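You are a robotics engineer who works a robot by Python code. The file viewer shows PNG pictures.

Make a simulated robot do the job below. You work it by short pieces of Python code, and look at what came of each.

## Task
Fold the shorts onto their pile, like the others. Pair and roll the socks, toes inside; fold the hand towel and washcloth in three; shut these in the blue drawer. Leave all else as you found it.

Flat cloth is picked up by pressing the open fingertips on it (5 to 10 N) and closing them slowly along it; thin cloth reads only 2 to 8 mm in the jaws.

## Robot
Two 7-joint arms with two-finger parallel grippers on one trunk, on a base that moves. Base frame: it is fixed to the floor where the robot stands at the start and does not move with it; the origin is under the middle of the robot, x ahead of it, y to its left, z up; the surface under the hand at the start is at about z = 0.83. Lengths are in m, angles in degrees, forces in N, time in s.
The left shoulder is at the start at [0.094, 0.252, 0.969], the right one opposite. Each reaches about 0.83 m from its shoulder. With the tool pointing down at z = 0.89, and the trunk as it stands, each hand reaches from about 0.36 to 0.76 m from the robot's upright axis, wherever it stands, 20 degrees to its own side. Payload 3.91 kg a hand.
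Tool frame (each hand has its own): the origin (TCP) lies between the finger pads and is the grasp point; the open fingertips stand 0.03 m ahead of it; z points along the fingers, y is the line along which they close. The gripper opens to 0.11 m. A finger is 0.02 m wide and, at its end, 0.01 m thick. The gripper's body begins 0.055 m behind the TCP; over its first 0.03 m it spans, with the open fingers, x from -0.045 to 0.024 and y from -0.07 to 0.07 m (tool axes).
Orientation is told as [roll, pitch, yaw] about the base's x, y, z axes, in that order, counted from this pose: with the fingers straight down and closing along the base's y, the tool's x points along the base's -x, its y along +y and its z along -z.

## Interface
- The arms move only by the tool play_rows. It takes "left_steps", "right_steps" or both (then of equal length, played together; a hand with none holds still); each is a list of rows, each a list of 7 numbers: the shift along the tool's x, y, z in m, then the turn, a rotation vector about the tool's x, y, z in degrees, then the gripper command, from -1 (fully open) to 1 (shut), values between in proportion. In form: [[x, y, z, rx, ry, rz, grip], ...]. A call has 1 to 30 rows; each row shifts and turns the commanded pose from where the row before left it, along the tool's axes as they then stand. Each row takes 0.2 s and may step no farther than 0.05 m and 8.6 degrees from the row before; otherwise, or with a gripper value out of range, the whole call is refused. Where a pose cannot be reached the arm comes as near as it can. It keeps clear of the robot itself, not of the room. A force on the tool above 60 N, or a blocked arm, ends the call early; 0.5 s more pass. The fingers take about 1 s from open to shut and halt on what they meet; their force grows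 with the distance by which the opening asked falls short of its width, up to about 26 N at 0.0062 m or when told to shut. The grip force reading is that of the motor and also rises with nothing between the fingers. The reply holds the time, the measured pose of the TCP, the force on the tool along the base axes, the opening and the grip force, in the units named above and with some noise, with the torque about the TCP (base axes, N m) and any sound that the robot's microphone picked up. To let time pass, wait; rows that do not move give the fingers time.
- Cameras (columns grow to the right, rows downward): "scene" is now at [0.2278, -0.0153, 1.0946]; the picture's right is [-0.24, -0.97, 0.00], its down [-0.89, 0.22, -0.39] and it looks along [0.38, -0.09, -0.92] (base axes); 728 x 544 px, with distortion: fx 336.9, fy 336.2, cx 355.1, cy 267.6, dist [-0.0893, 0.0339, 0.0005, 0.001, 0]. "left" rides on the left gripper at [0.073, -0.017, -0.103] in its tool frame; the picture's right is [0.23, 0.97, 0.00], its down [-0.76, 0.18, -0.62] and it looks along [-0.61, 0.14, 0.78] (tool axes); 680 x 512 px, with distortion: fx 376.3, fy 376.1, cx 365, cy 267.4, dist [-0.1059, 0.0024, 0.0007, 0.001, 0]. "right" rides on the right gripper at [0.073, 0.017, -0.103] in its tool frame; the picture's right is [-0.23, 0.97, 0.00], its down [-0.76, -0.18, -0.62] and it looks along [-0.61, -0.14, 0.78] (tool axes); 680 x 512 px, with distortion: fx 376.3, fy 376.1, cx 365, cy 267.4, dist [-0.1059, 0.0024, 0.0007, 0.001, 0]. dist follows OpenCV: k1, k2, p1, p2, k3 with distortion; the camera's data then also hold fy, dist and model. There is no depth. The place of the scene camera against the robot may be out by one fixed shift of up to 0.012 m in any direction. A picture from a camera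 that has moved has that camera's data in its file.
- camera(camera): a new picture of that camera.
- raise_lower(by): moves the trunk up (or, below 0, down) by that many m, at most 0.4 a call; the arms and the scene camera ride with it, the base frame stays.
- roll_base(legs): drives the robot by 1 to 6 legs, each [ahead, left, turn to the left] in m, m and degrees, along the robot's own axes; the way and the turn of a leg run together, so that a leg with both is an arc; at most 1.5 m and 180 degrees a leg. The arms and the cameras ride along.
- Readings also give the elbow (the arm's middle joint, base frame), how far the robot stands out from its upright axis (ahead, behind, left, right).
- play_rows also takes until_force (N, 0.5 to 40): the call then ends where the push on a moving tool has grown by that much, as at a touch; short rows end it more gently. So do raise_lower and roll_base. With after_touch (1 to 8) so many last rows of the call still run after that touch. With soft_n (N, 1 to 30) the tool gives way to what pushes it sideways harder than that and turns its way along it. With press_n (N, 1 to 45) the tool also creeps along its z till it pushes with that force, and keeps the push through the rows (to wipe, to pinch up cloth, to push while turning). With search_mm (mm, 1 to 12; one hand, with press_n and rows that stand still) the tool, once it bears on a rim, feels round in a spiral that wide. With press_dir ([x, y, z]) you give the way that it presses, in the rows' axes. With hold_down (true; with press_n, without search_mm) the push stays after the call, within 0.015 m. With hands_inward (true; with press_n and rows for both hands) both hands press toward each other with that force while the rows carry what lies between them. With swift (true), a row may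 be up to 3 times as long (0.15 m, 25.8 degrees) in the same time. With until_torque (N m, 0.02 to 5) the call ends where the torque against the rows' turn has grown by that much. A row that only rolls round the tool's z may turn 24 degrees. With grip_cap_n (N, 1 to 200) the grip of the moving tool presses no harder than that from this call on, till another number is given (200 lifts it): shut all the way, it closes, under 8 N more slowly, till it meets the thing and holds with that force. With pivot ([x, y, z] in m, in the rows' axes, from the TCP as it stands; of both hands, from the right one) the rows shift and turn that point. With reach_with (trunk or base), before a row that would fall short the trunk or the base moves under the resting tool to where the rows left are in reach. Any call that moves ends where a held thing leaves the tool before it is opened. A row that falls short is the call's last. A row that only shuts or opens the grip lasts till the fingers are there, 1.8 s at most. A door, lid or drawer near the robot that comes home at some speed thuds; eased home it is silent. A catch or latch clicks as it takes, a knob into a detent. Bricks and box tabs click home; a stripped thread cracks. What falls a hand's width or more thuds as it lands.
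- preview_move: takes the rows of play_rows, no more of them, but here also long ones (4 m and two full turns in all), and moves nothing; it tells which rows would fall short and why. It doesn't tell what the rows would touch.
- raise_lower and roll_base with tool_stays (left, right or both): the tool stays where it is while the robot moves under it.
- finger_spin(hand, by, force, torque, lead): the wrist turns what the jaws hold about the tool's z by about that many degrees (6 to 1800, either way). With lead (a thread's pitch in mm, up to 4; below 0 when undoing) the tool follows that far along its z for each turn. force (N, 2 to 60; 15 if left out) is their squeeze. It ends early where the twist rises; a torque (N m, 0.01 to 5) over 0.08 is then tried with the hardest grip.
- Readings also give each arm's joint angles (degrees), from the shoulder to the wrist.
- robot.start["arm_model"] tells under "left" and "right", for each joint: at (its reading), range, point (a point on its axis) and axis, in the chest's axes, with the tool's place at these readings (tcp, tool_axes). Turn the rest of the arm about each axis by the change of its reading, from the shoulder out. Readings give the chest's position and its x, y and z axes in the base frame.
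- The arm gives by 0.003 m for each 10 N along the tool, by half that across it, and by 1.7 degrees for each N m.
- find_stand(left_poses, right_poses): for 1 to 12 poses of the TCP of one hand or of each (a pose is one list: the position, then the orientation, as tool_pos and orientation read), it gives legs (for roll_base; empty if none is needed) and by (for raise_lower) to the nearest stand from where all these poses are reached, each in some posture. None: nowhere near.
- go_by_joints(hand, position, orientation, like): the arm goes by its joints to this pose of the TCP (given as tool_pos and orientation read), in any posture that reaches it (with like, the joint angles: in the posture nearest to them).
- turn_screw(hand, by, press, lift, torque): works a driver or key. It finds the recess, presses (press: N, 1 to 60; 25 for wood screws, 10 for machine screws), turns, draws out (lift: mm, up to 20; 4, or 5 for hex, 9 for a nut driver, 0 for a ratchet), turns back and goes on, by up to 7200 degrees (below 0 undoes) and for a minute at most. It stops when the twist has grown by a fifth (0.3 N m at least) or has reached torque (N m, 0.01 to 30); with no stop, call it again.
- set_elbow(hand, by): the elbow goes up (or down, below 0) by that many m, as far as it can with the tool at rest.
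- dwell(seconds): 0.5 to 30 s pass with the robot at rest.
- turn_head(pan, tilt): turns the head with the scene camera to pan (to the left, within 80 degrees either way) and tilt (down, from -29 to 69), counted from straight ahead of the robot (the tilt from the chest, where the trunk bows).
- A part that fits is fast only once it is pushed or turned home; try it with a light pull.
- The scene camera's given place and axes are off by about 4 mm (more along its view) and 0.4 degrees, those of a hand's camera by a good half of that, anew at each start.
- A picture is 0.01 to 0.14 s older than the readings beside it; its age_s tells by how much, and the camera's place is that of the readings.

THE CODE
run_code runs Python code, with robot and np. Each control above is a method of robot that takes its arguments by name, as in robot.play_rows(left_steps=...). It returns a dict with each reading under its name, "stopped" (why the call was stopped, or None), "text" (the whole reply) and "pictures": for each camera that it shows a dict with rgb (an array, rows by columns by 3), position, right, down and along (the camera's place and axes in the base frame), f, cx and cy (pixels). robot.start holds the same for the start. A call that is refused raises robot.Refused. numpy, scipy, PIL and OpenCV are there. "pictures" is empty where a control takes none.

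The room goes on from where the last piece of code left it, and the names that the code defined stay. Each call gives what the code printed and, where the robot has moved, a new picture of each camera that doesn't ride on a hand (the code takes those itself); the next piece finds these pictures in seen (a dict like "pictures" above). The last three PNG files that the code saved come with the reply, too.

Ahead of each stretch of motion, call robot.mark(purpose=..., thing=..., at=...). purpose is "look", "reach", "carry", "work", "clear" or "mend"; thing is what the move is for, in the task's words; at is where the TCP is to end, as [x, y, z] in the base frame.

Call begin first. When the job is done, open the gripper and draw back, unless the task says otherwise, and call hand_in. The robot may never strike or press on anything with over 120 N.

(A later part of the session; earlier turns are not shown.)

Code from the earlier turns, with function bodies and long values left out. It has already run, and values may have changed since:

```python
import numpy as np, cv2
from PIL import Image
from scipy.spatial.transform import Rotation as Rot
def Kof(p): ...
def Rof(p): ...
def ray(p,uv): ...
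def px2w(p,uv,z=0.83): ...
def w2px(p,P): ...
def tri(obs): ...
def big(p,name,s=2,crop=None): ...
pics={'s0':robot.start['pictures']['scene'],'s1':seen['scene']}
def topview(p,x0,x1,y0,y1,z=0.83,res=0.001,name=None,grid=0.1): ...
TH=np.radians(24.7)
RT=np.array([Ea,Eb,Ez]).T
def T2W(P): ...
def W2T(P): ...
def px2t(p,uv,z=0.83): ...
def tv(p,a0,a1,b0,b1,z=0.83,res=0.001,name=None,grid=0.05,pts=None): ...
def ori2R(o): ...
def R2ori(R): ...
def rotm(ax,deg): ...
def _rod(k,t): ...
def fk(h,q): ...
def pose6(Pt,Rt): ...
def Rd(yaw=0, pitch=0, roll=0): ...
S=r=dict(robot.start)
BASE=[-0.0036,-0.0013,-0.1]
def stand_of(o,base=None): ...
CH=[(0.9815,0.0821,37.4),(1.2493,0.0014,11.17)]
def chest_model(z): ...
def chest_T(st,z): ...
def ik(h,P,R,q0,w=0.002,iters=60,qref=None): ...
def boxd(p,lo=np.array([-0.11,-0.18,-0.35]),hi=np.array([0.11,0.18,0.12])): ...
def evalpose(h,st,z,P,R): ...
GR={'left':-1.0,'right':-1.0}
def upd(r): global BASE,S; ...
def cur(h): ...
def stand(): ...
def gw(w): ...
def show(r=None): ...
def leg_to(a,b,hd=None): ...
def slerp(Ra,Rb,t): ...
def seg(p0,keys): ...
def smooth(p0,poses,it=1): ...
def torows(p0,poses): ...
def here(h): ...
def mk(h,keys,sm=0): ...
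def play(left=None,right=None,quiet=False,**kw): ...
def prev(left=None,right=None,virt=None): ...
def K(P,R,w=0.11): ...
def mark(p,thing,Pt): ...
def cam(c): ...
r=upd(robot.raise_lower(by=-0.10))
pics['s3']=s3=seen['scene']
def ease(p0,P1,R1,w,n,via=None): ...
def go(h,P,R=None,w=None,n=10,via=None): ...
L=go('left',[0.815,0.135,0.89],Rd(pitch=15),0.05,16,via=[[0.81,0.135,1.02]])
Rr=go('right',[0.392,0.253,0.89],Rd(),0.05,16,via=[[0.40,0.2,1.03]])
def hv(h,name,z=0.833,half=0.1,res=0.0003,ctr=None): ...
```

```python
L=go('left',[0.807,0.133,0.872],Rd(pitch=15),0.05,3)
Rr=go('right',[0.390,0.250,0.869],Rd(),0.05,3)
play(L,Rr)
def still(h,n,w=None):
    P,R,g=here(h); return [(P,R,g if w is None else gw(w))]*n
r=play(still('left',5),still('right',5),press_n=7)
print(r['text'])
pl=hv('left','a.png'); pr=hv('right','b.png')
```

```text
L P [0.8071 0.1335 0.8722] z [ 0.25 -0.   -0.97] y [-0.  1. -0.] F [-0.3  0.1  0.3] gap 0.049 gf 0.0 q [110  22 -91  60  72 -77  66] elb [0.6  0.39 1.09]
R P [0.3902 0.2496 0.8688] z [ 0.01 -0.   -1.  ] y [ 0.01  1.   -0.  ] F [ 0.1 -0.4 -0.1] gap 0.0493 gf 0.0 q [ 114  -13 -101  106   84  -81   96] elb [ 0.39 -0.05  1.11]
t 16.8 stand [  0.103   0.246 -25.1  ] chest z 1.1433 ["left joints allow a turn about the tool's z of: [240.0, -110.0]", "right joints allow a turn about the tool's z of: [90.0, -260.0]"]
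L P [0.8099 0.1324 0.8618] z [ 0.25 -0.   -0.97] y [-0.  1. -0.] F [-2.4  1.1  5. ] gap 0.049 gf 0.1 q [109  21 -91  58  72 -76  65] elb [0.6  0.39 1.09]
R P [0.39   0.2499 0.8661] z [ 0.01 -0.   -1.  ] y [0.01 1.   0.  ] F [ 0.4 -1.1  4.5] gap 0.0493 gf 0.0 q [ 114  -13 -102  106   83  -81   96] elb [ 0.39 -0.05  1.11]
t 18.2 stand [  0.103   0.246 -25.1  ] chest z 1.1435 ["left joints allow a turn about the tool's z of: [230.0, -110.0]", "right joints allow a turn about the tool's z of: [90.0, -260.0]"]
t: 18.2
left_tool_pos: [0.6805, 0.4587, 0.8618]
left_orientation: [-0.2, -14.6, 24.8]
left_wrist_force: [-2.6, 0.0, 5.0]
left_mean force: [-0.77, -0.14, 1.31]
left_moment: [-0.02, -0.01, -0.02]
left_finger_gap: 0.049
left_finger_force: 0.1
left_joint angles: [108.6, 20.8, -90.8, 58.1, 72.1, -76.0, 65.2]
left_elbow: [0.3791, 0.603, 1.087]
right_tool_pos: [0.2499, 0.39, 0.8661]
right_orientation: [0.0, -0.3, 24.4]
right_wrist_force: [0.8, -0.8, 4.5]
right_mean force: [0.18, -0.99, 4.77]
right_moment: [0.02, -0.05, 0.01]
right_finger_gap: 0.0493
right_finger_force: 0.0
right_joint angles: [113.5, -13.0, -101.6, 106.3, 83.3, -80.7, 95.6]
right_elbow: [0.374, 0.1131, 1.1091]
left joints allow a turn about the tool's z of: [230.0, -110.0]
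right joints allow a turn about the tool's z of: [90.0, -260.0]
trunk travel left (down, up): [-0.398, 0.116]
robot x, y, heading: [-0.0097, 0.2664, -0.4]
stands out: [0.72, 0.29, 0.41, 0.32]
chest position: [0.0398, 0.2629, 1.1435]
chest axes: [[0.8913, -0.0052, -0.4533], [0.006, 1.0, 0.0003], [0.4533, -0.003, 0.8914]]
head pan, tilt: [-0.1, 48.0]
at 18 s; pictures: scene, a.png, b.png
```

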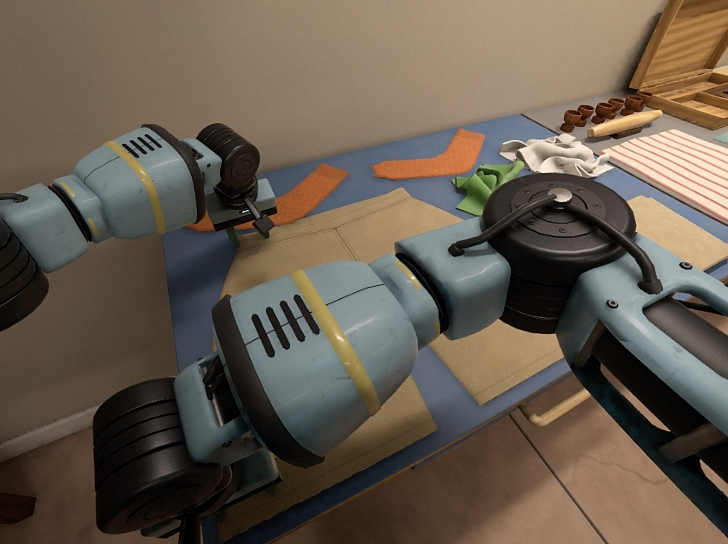

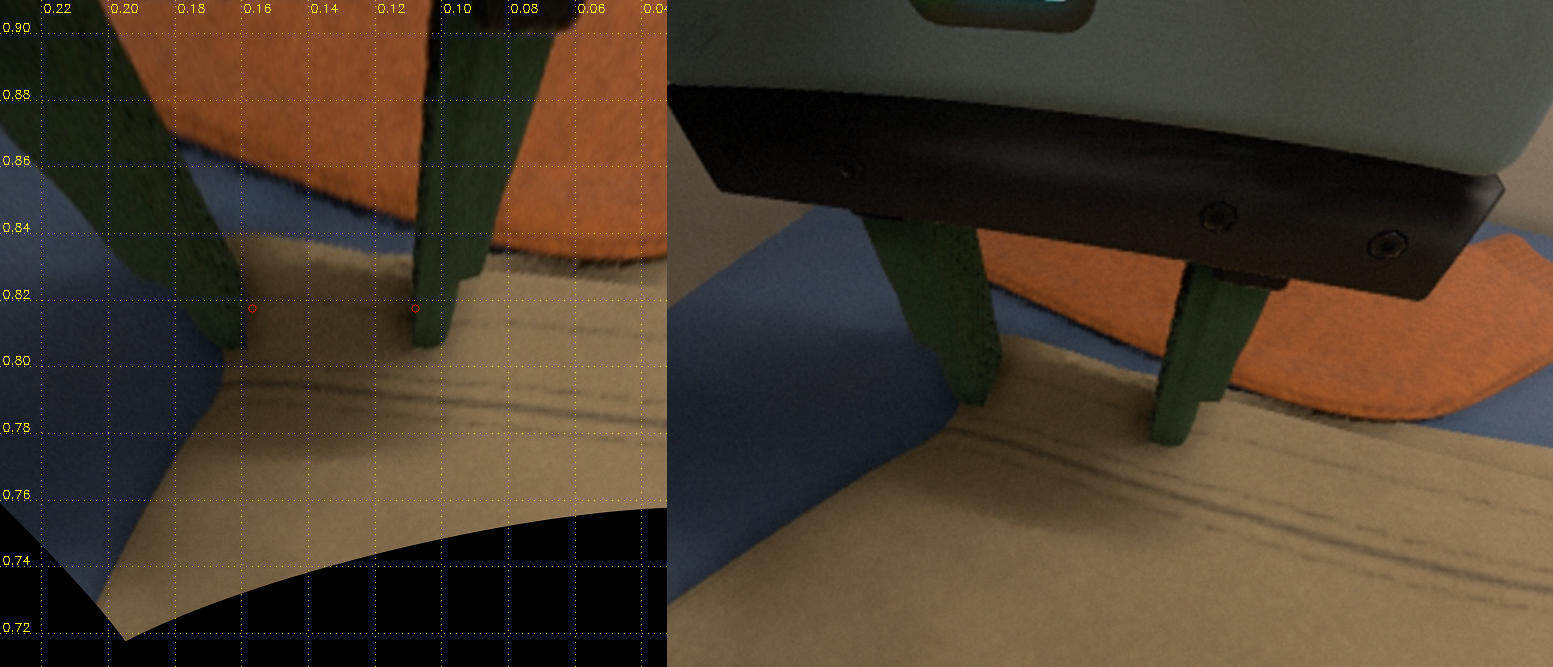

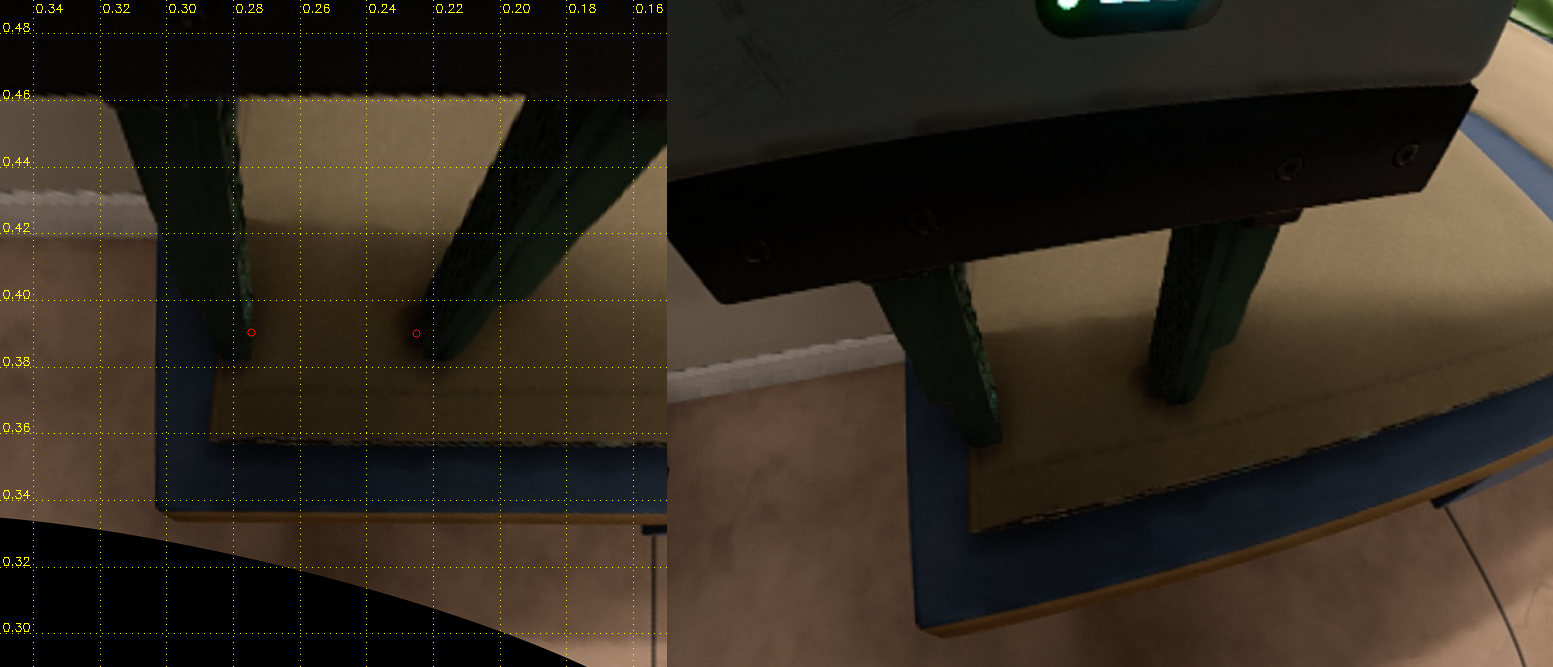

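```python
def pinch_poses(h,shift,n=8,pre=2,post=2):
    P,R,g=here(h)
    return mk(h,[(None,None,None,pre),(P+np.array(shift),None,0.0,n),(None,None,None,post)])
r=play(pinch_poses('left',[0,-0.018,0]),pinch_poses('right',[0,-0.018,0]),press_n=7)
pl=hv('left','a.png'); pr=hv('right','b.png')
```

```text
L P [0.8099 0.1162 0.8626] z [ 0.26 -0.   -0.97] y [ 0.  1. -0.] F [-1.4  2.7  7.4] gap 0.0088 gf 24.0 q [108  18 -90  54  72 -76  64] elb [0.59 0.37 1.09]
R P [0.3902 0.2337 0.8682] z [ 0.01  0.01 -1.  ] y [0.01 1.   0.01] F [1.1 1.6 8.4] gap 0.0068 gf 12.6 q [ 114  -10 -101  109   83  -80   95] elb [ 0.38 -0.07  1.11]
t 20.7 stand [  0.103   0.246 -25.1  ] chest z 1.1435 ["left joints allow a turn about the tool's z of: [230.0, -110.0]", "right joints allow a turn about the tool's z of: [90.0, -260.0]"]
at 21 s; pictures: scene, a.png, b.png
```

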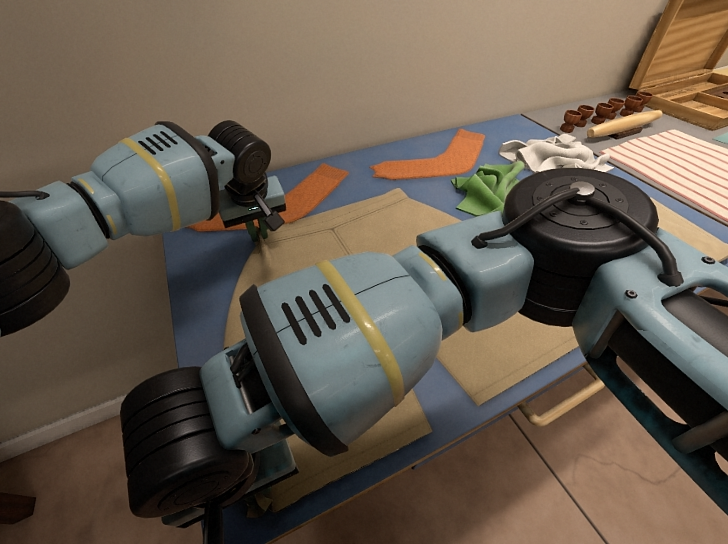

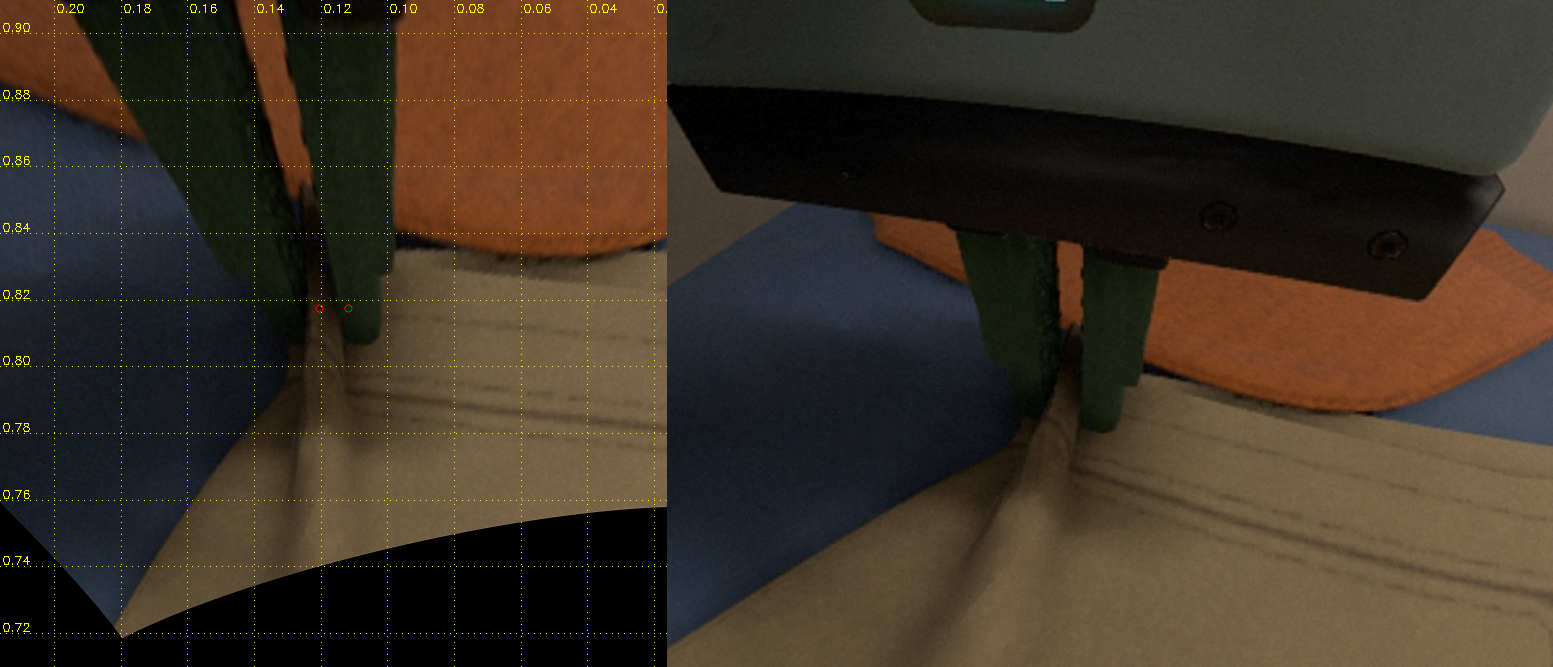

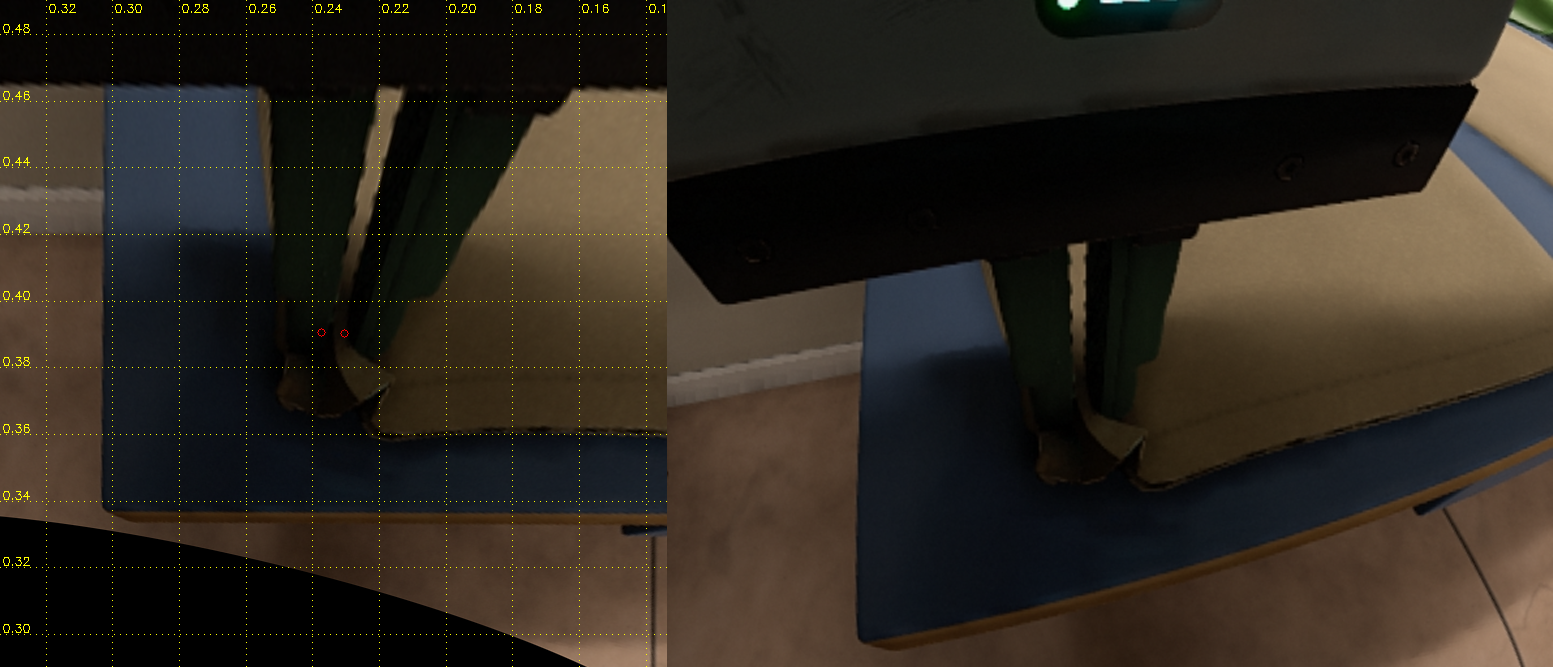

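```python
for pl_ in (20,25):
  for b in (0.03,0.01):
    L=[K([0.805,-0.13,0.93],Rd(pitch=pl_)),K([0.805,-0.185,0.878],Rd(pitch=pl_,roll=20)),K([0.805,-0.22,0.90],Rd(pitch=pl_,roll=20))]
    Rr=[K([0.39,-0.1,1.0],Rd()),K([0.39,-0.31,0.878],Rd(roll=30)),K([0.39,-0.35,0.9],Rd(roll=30))]
    print(pl_,b,prev(L,Rr,virt=(0.103,b,-25)))
L=go('left',[0.806,0.095,0.925],Rd(pitch=20),0,8,via=[[0.808,0.112,0.90]])
Rr=go('right',[0.392,0.135,1.005],Rd(),0,8,via=[[0.39,0.215,0.95]])
print(prev(L,Rr))
mark('work','shorts',[0.805,-0.185,0.878])
play(L,Rr)
pl=cam('left'); pr=cam('right')
def two(a,b,name,s=1.2):
    im=np.hstack([a['rgb'][::-1,::-1],b['rgb'][::-1,::-1]]); Image.fromarray(cv2.resize(im,None,fx=s,fy=s,interpolation=cv2.INTER_CUBIC)).save(name)
two(pl,pr,'a.png')
```

```text
20 0.03 left hand would fall short: row 2, 3 (row 2: the arm is stretched; short by 0.028 m and 7.0 degrees; no clear posture reaches the last pose from here; it does with the base 0.1 m ahead and 0.0 to the left and the trunk moved by -0.15; with reach_with the robot looks for a place from which the rows are in reach)
20 0.01 left hand would fall short: row 2, 3 (row 2: the arm is stretched; short by 0.016 m and 4.0 degrees; no clear posture reaches the last pose from here; it does with the base 0.1 m ahead and 0.0 to the left; it does with the tool turned by [-11.0, -24.0, -14.0] degrees about the base axes; with reach_with the robot looks for a place from which the rows are in reach)
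25 0.03 left hand would fall short: row 2, 3 (row 2: the arm is stretched; short by 0.018 m and 4.0 degrees; no clear posture reaches the last pose from here; it does with the base 0.1 m ahead and 0.0 to the left; with reach_with the robot looks for a place from which the rows are in reach)
25 0.01 left hand would fall short: row 2, 3 (row 2: the arm is stretched; short by 0.006 m and 2.0 degrees; no clear posture reaches the last pose from here; it does with the base 0.1 m ahead and 0.0 to the left; it does with the tool turned by [-10.0, -23.0, -16.0] degrees about the base axes; with reach_with the robot looks for a place from which the rows are in reach)
every row is in reach
L P [0.8069 0.0933 0.9209] z [ 0.34  0.   -0.94] y [-0.  1.  0.] F [-1.3 -0.1 -0.1] gap 0.0082 gf 22.7 q [113  16 -90  58  69 -80  69] elb [0.59 0.36 1.11]
R P [0.3926 0.1345 1.0025] z [-0.01 -0.   -1.  ] y [-0.01  1.   -0.  ] F [ 0.3  0.1 -0.4] gap 0.0031 gf 4.2 q [125   8 -86 120 100 -91  87] elb [ 0.35 -0.17  1.18]
t 22.9 stand [  0.103   0.246 -25.1  ] chest z 1.1434 ["left joints allow a turn about the tool's z of: [240.0, -110.0]", "right joints allow a turn about the tool's z of: [100.0, -260.0]"]
at 23 s; pictures: scene, a.png
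```

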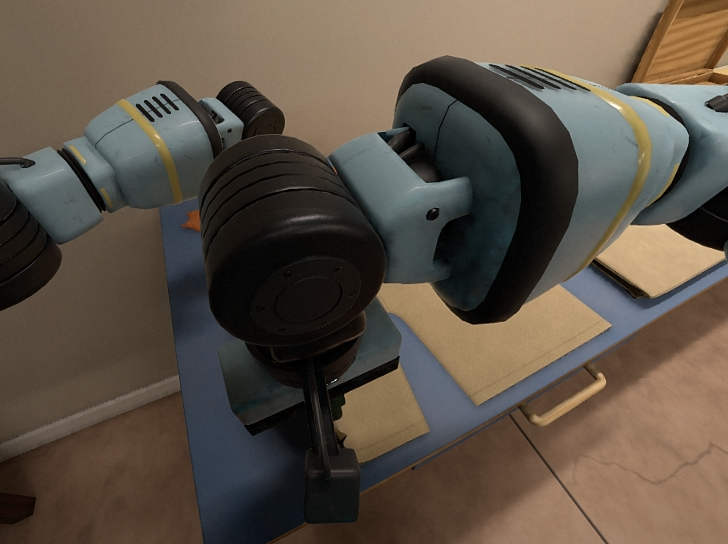

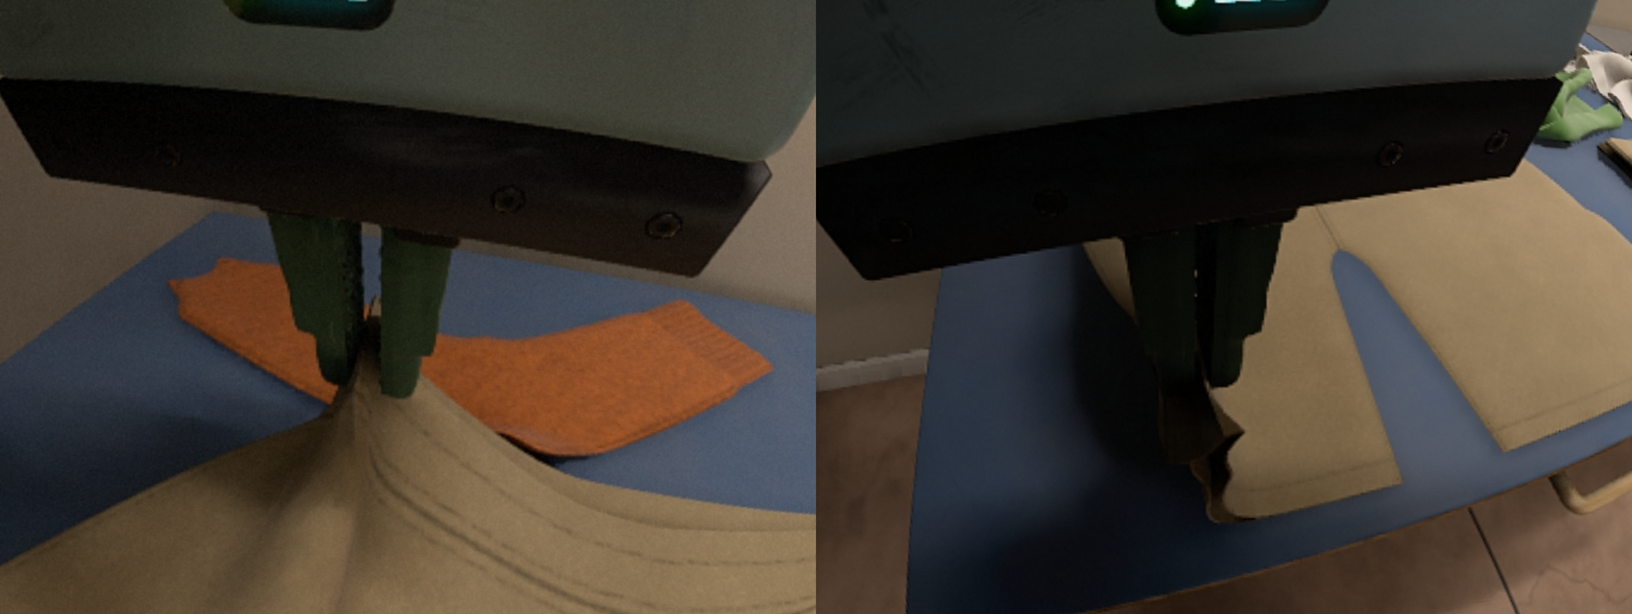

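```python
st=stand()
r=upd(robot.roll_base(legs=[leg_to(st[0],st[1]-0.235)])); show()
pl=cam('left'); pr=cam('right'); two(pl,pr,'a.png')
```

```text
L P [ 0.8038 -0.1456  0.9213] z [ 0.34  0.   -0.94] y [-0.  1.  0.] F [-1.4  0.4  0. ] gap 0.0082 gf 23.1 q [113  16 -90  58  69 -80  69] elb [0.59 0.12 1.11]
R P [ 0.3898 -0.1035  1.0026] z [-0.01 -0.01 -1.  ] y [-0.    1.   -0.01] F [ 0.1 -0.4 -0.3] gap 0.0031 gf 3.7 q [125   8 -86 120 100 -91  87] elb [ 0.34 -0.41  1.18]
t 25.8 stand [ 1.03e-01  2.00e-03 -2.50e+01] chest z 1.1434 []
at 26 s; pictures: scene, a.png
```

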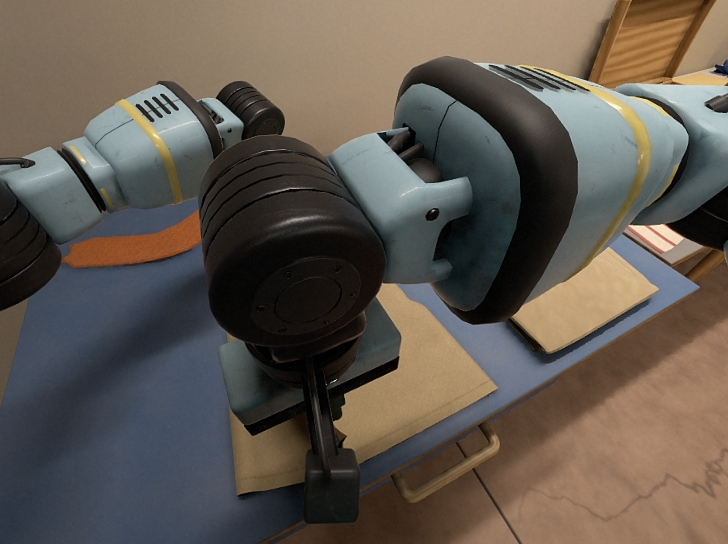

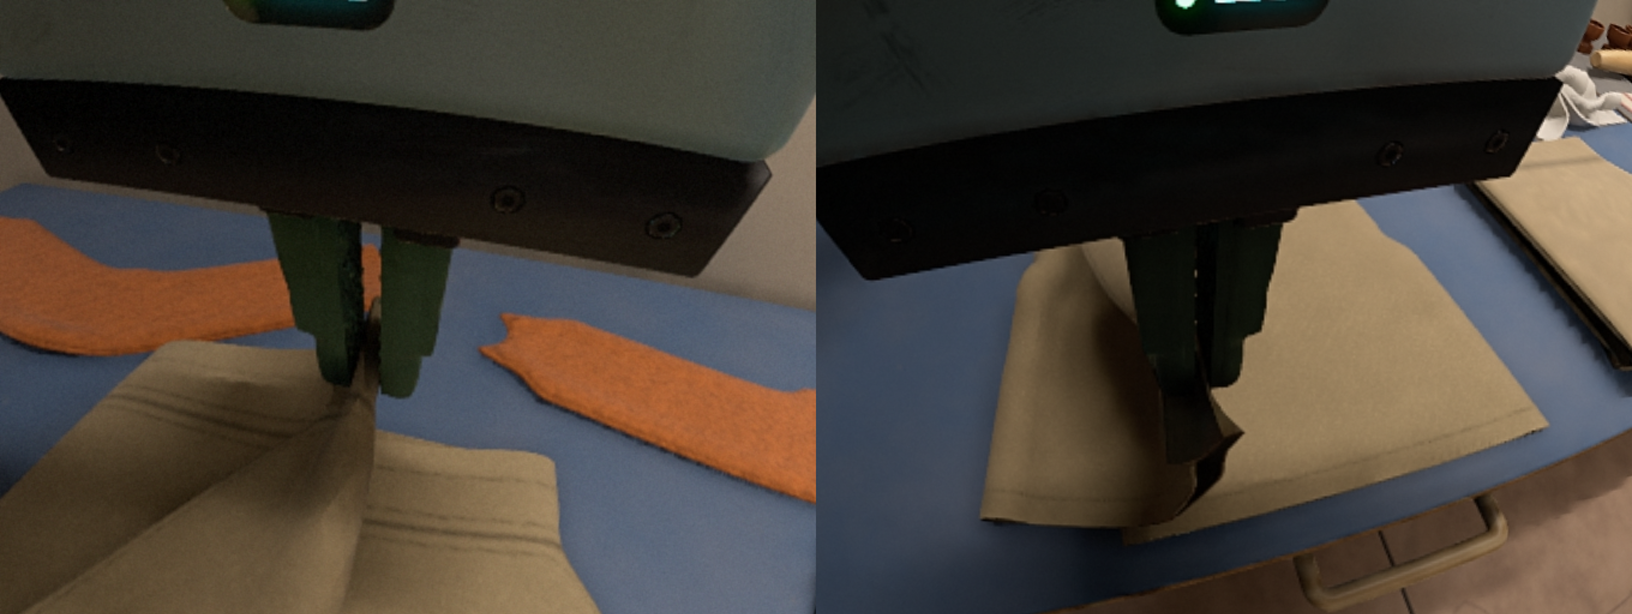

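```python
np.set_printoptions(suppress=True,precision=4,linewidth=200)
tv(pl,0.6,1.05,-0.35,0.2,z=0.836,res=0.0005,name='a.png',grid=0.05)
tv(pr,0.3,0.7,-0.42,0.13,z=0.835,res=0.0005,name='b.png',grid=0.05)
for pl_,ro in ((25,15),(28,20),(30,25)):
    L=[K([0.80,-0.17,0.90],Rd(pitch=pl_)),K([0.80,-0.185,0.875],Rd(pitch=pl_,roll=ro)),K([0.79,-0.22,0.90],Rd(pitch=pl_,roll=ro))]
    Rr=[K([0.39,-0.2,0.98],Rd()),K([0.39,-0.31,0.878],Rd(roll=30)),K([0.39,-0.35,0.9],Rd(roll=30))]
    print(pl_,ro,prev(L,Rr))
```

```text
25 15 left hand would fall short: row 3 (row 3: the arm is stretched; short by 0.012 m and 0.0 degrees; the last pose is in reach with the trunk moved by -0.05 m; with reach_with the robot looks for a place from which the rows are in reach)
28 20 left hand would fall short: row 3 (row 3: the arm is stretched; short by 0.023 m and 0.0 degrees; the last pose is in reach with the trunk moved by -0.05 m; with reach_with the robot looks for a place from which the rows are in reach)
30 25 left hand would fall short: row 3 (row 3: the arm is stretched; short by 0.043 m and 0.0 degrees; the last pose is in reach with the trunk moved by -0.1 m; with reach_with the robot looks for a place from which the rows are in reach)
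at 26 s; pictures: scene, a.png, b.png
```

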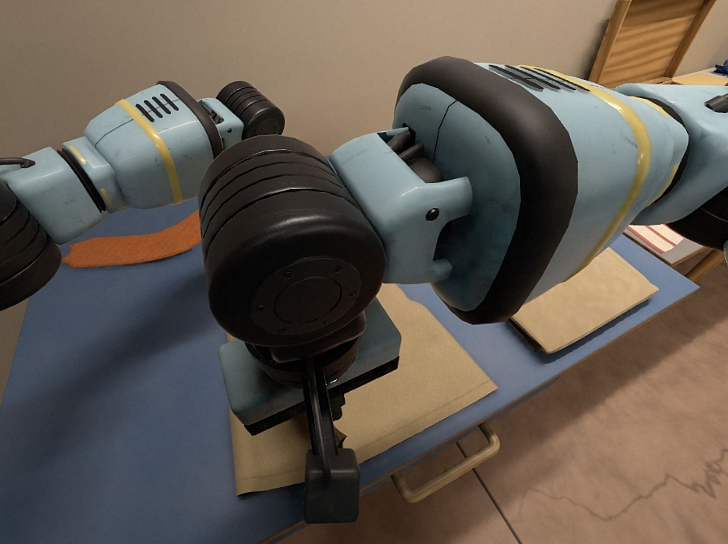

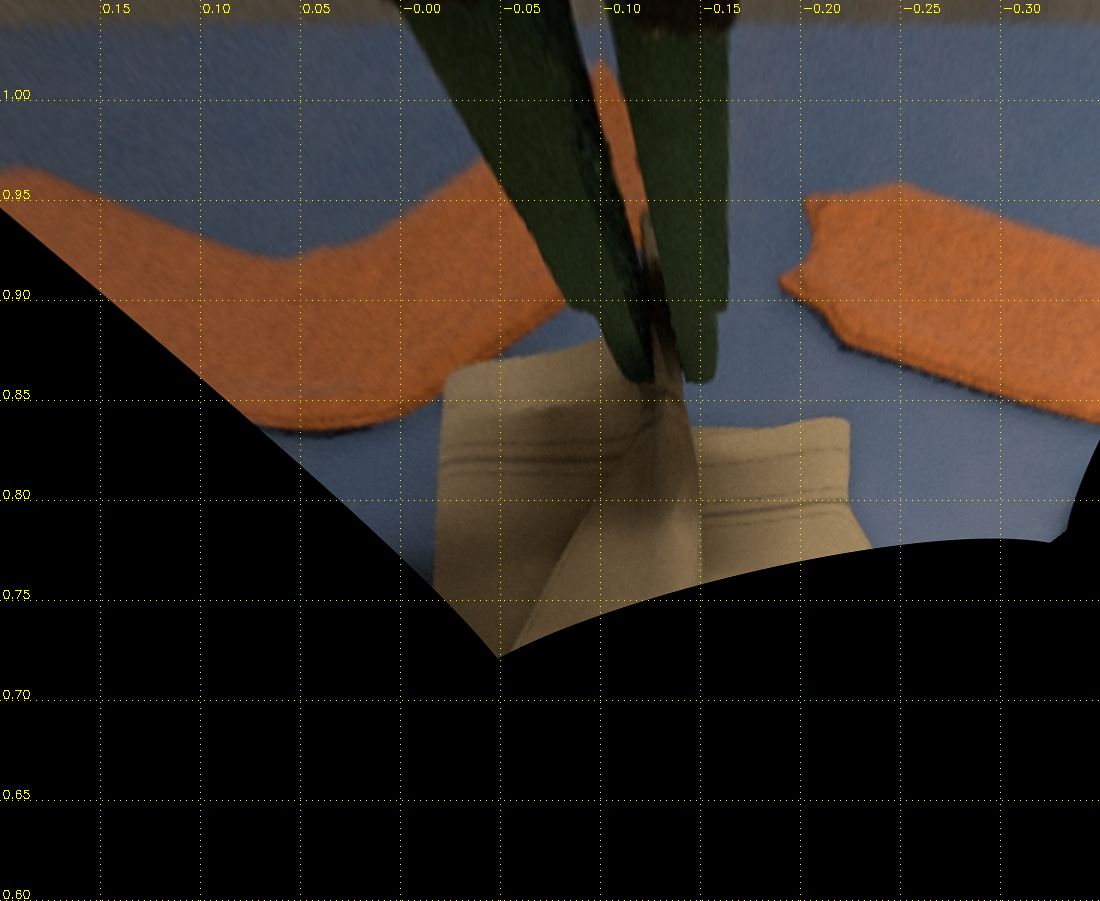

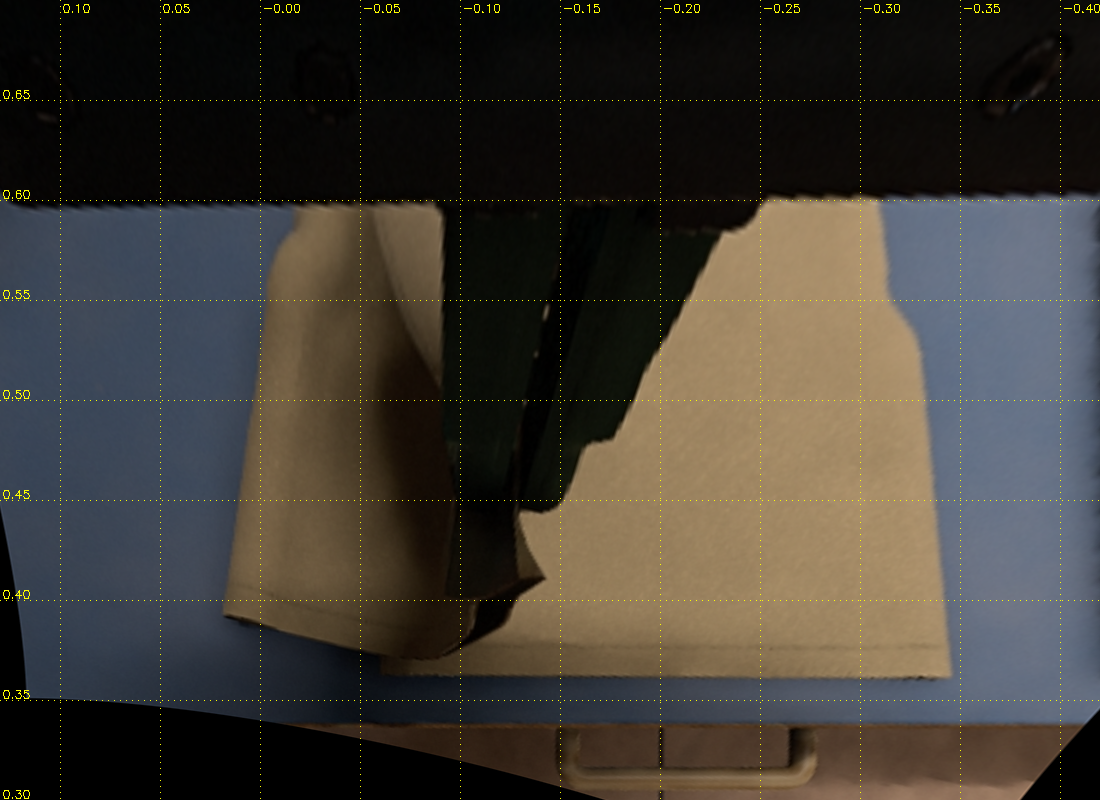

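```python
def tip(Pt,R): return np.array(Pt,float)-0.03*R[:,2]
RL=Rd(pitch=25,roll=15); RR=Rd(roll=30)
L=go('left',tip([0.814,-0.174,0.852],RL),RL,0,12,via=[[0.803,-0.165,0.91]])
Rr=go('right',tip([0.386,-0.297,0.850],RR),RR,0,12,via=[[0.388,-0.25,0.975]])
print(prev(L,Rr))
play(L,Rr)
pl=cam('left'); pr=cam('right'); two(pl,pr,'a.png')
tv(pr,0.3,0.7,-0.42,0.13,z=0.838,res=0.0005,name='b.png',grid=0.05);
```

```text
every row is in reach
L P [ 0.801  -0.1822  0.8785] z [ 0.42  0.23 -0.88] y [-0.    0.97  0.25] F [-3.2 -0.3  0.5] gap 0.0082 gf 22.4 q [110  -2 -96  33  62 -82  62] elb [0.55 0.02 1.09]
R P [ 0.3863 -0.3132  0.8757] z [ 0.    0.5  -0.87] y [-0.    0.87  0.5 ] F [2.5 1.4 0. ] gap 0.0034 gf 4.2 q [ 97  56 -83 118 101 -69  32] elb [ 0.12 -0.57  1.07]
t 29.0 stand [  0.103   0.001 -25.   ] chest z 1.1433 ["left joints allow a turn about the tool's z of: [230.0, -110.0]", "right joints allow a turn about the tool's z of: [140.0, -200.0]"]
at 29 s; pictures: scene, a.png, b.png
```

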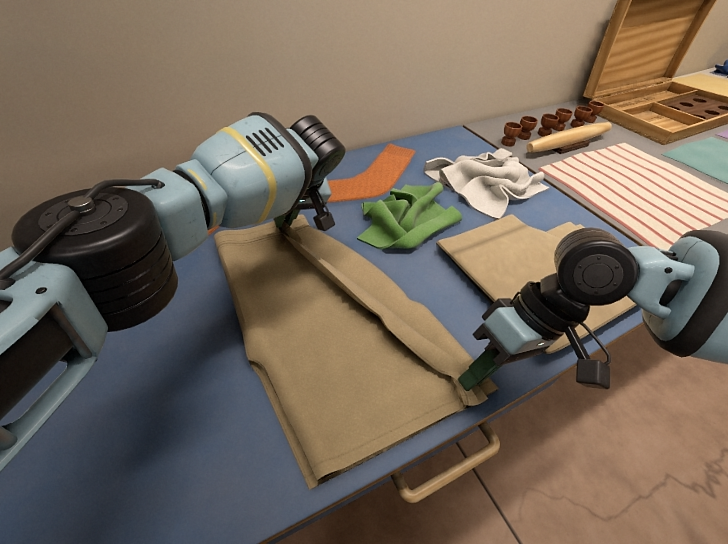

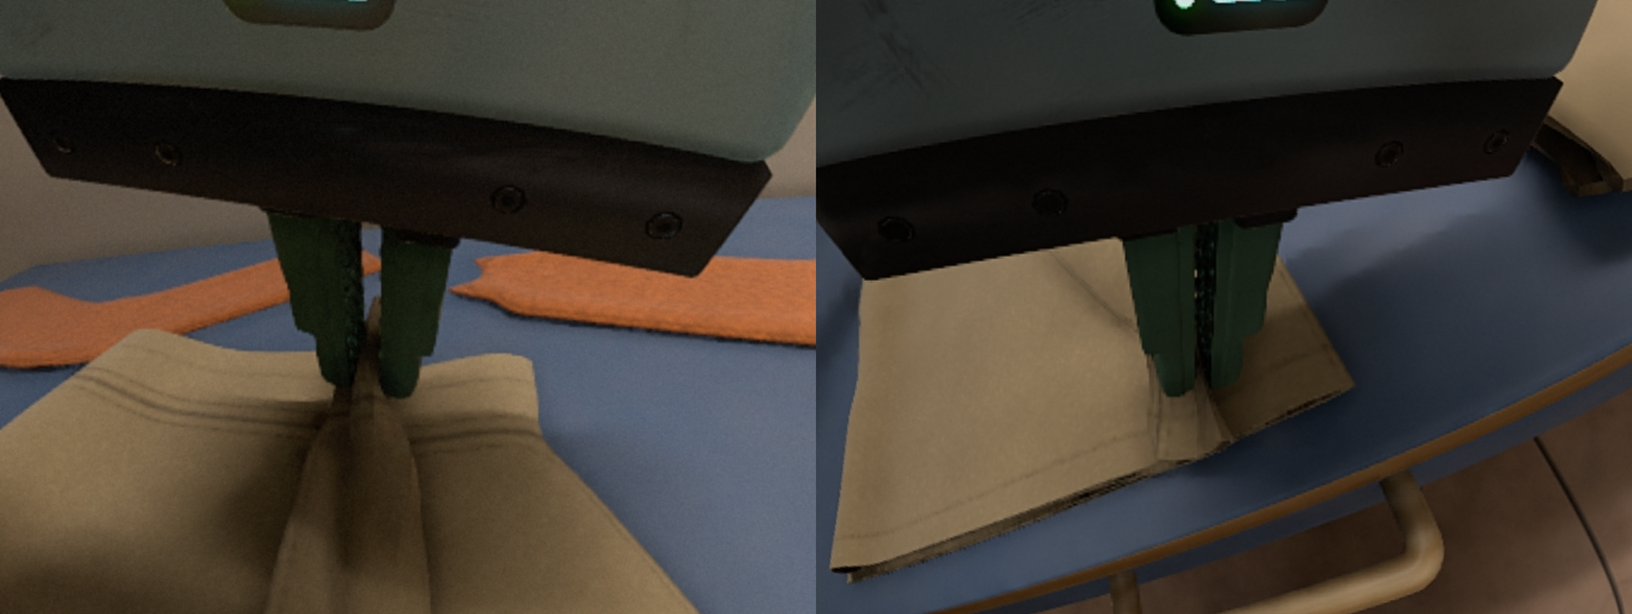

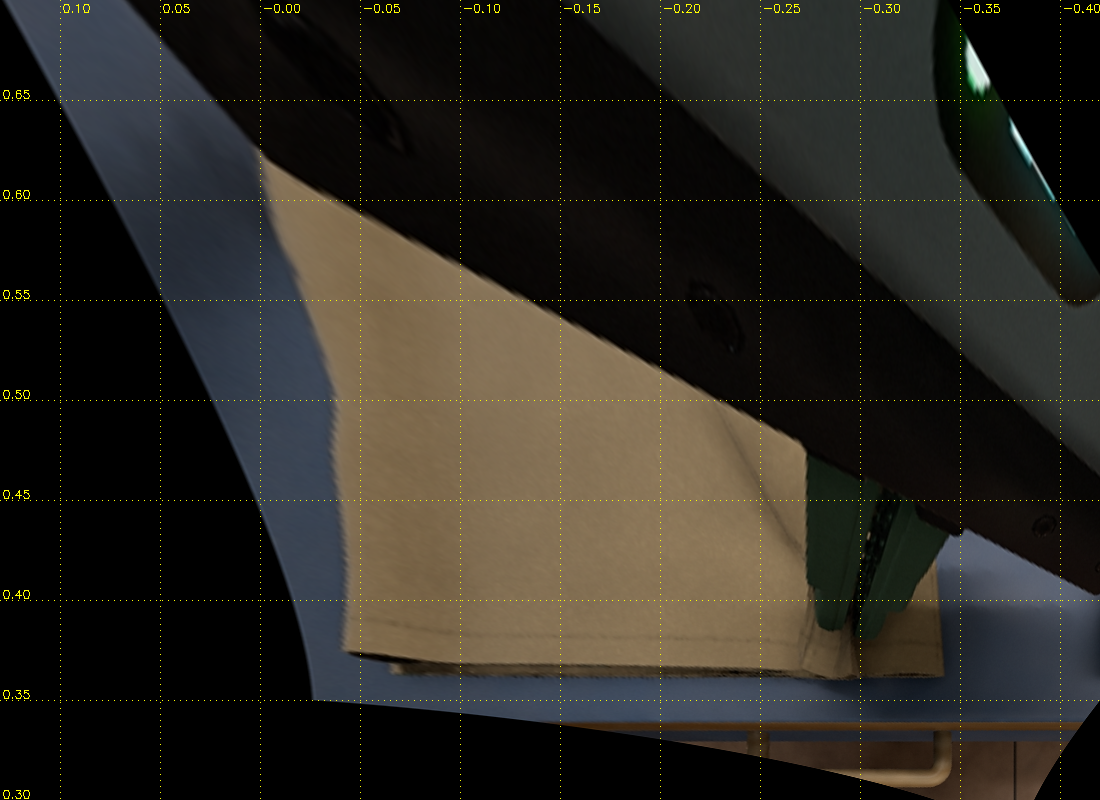

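```python
big(seen['scene'],'c.png',3.5,crop=(190,170,560,500))
RL2=Rd(pitch=22,roll=-10); RR2=Rd(roll=8)
L=mk('left',[(tip([0.814,-0.178,0.854],RL),RL,0.03,2),(tip([0.812,-0.255,0.853],RL2),RL2,0.035,6),(tip([0.79,-0.255,0.92],RL2),RL2,0.05,3)],sm=1)
Rr=mk('right',[(tip([0.388,-0.302,0.853],RR),RR,0.03,2),(tip([0.39,-0.375,0.849],RR2),RR2,0.035,6),(tip([0.40,-0.385,0.93],RR2),RR2,0.05,3)],sm=1)
print(prev(L,Rr))
mark('clear','shorts',L[-1][0])
play(L,Rr)
pl=cam('left'); pr=cam('right'); two(pl,pr,'a.png')
```

```text
every row is in reach
L P [ 0.7789 -0.25    0.9468] z [ 0.37 -0.16 -0.91] y [ 0.    0.98 -0.17] F [-0.7 -0.  -0.1] gap 0.0503 gf 0.1 q [114   4 -86  47  68 -74  72] elb [0.57 0.06 1.12]
R P [ 0.3994 -0.3889  0.96  ] z [-0.    0.13 -0.99] y [0.   0.99 0.13] F [-0.4 -0.1  0.2] gap 0.0496 gf 0.0 q [113  55 -83 118  96 -90  38] elb [ 0.14 -0.58  1.12]
t 31.8 stand [  0.103   0.001 -25.   ] chest z 1.1428 ["left joints allow a turn about the tool's z of: [240.0, -100.0]", "right joints allow a turn about the tool's z of: [130.0, -210.0]"]
at 32 s; pictures: scene, c.png, a.png
```

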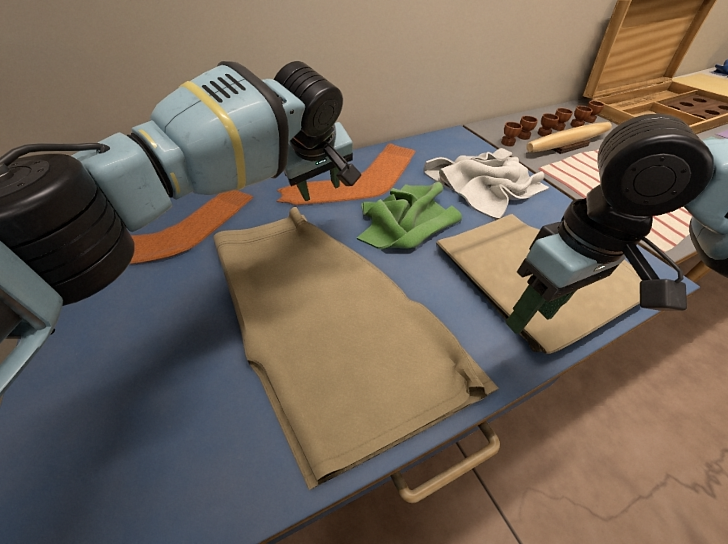

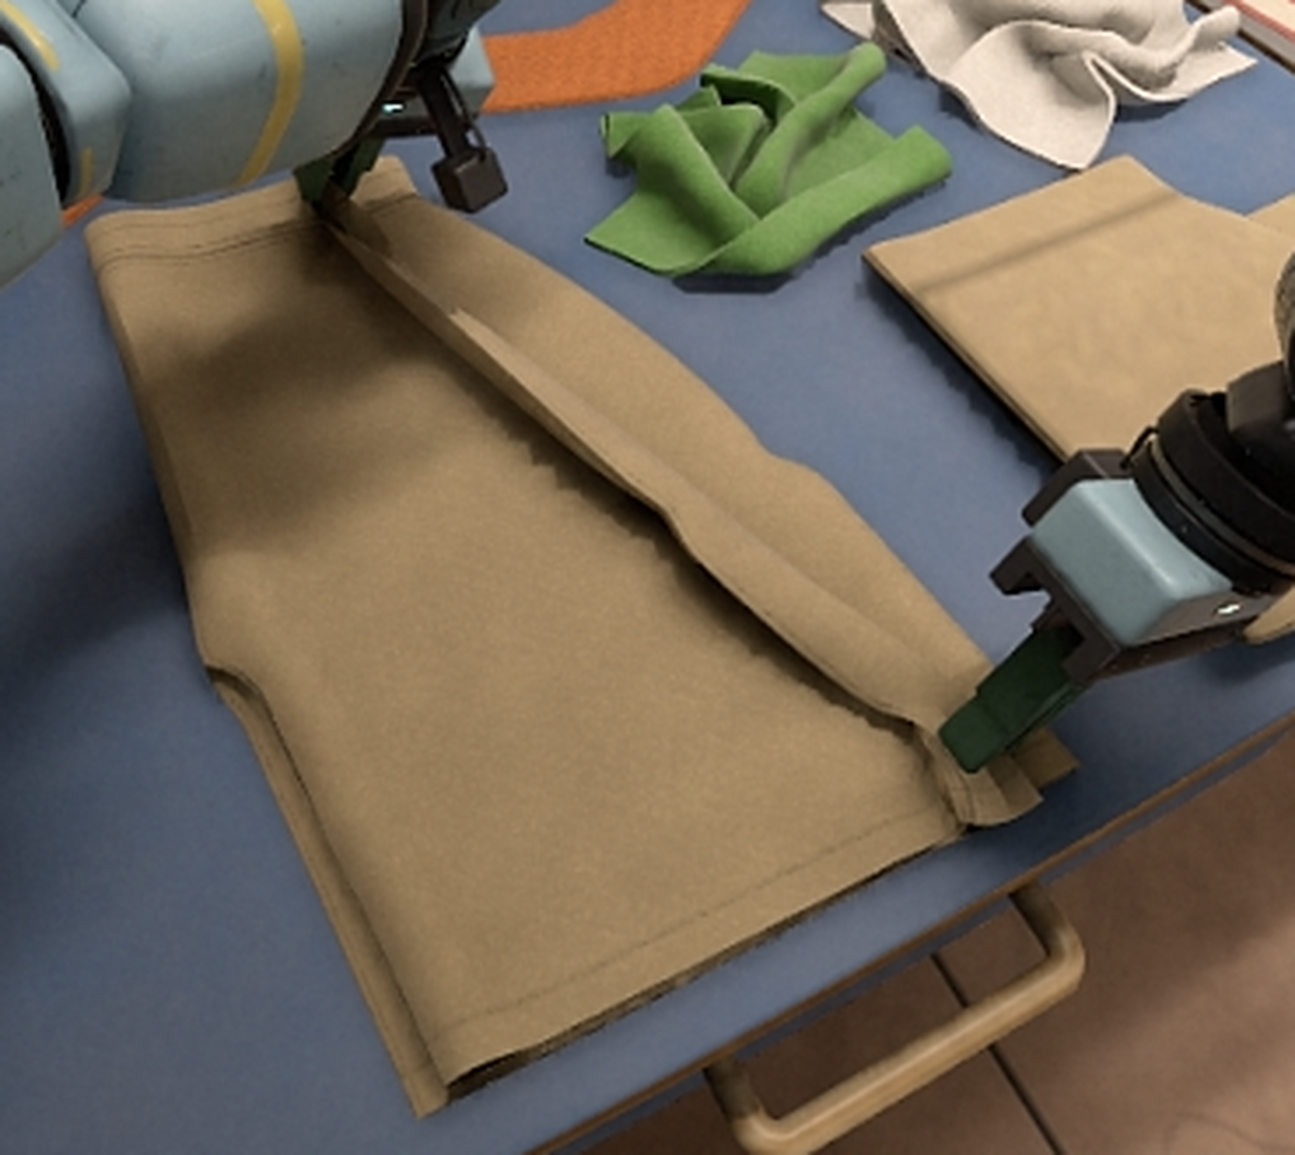

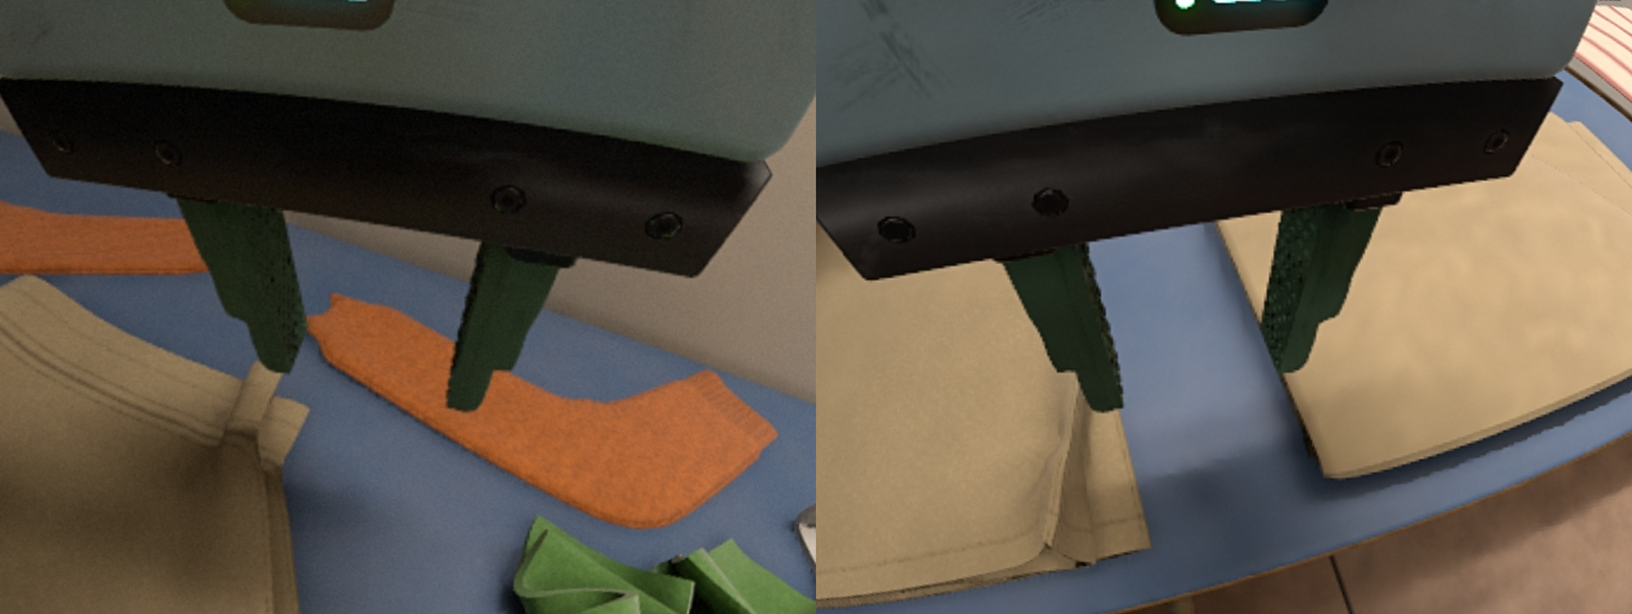

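```python
s4=pics['s4']=cam('scene')
tv(s4,0.3,0.92,-0.8,0.1,z=0.838,res=0.0007,name='a.png')
big(s4,'b.png',3.5,crop=(190,170,560,500))
a=cv2.resize(pl['rgb'][::-1,::-1][250:450,120:330],None,fx=3.5,fy=3.5,interpolation=cv2.INTER_CUBIC); b=cv2.resize(pr['rgb'][::-1,::-1][300:500,120:330],None,fx=3.5,fy=3.5,interpolation=cv2.INTER_CUBIC)
Image.fromarray(np.hstack([a,b])).save('c.png')
```

```text
at 32 s; pictures: a.png, b.png, c.png
```

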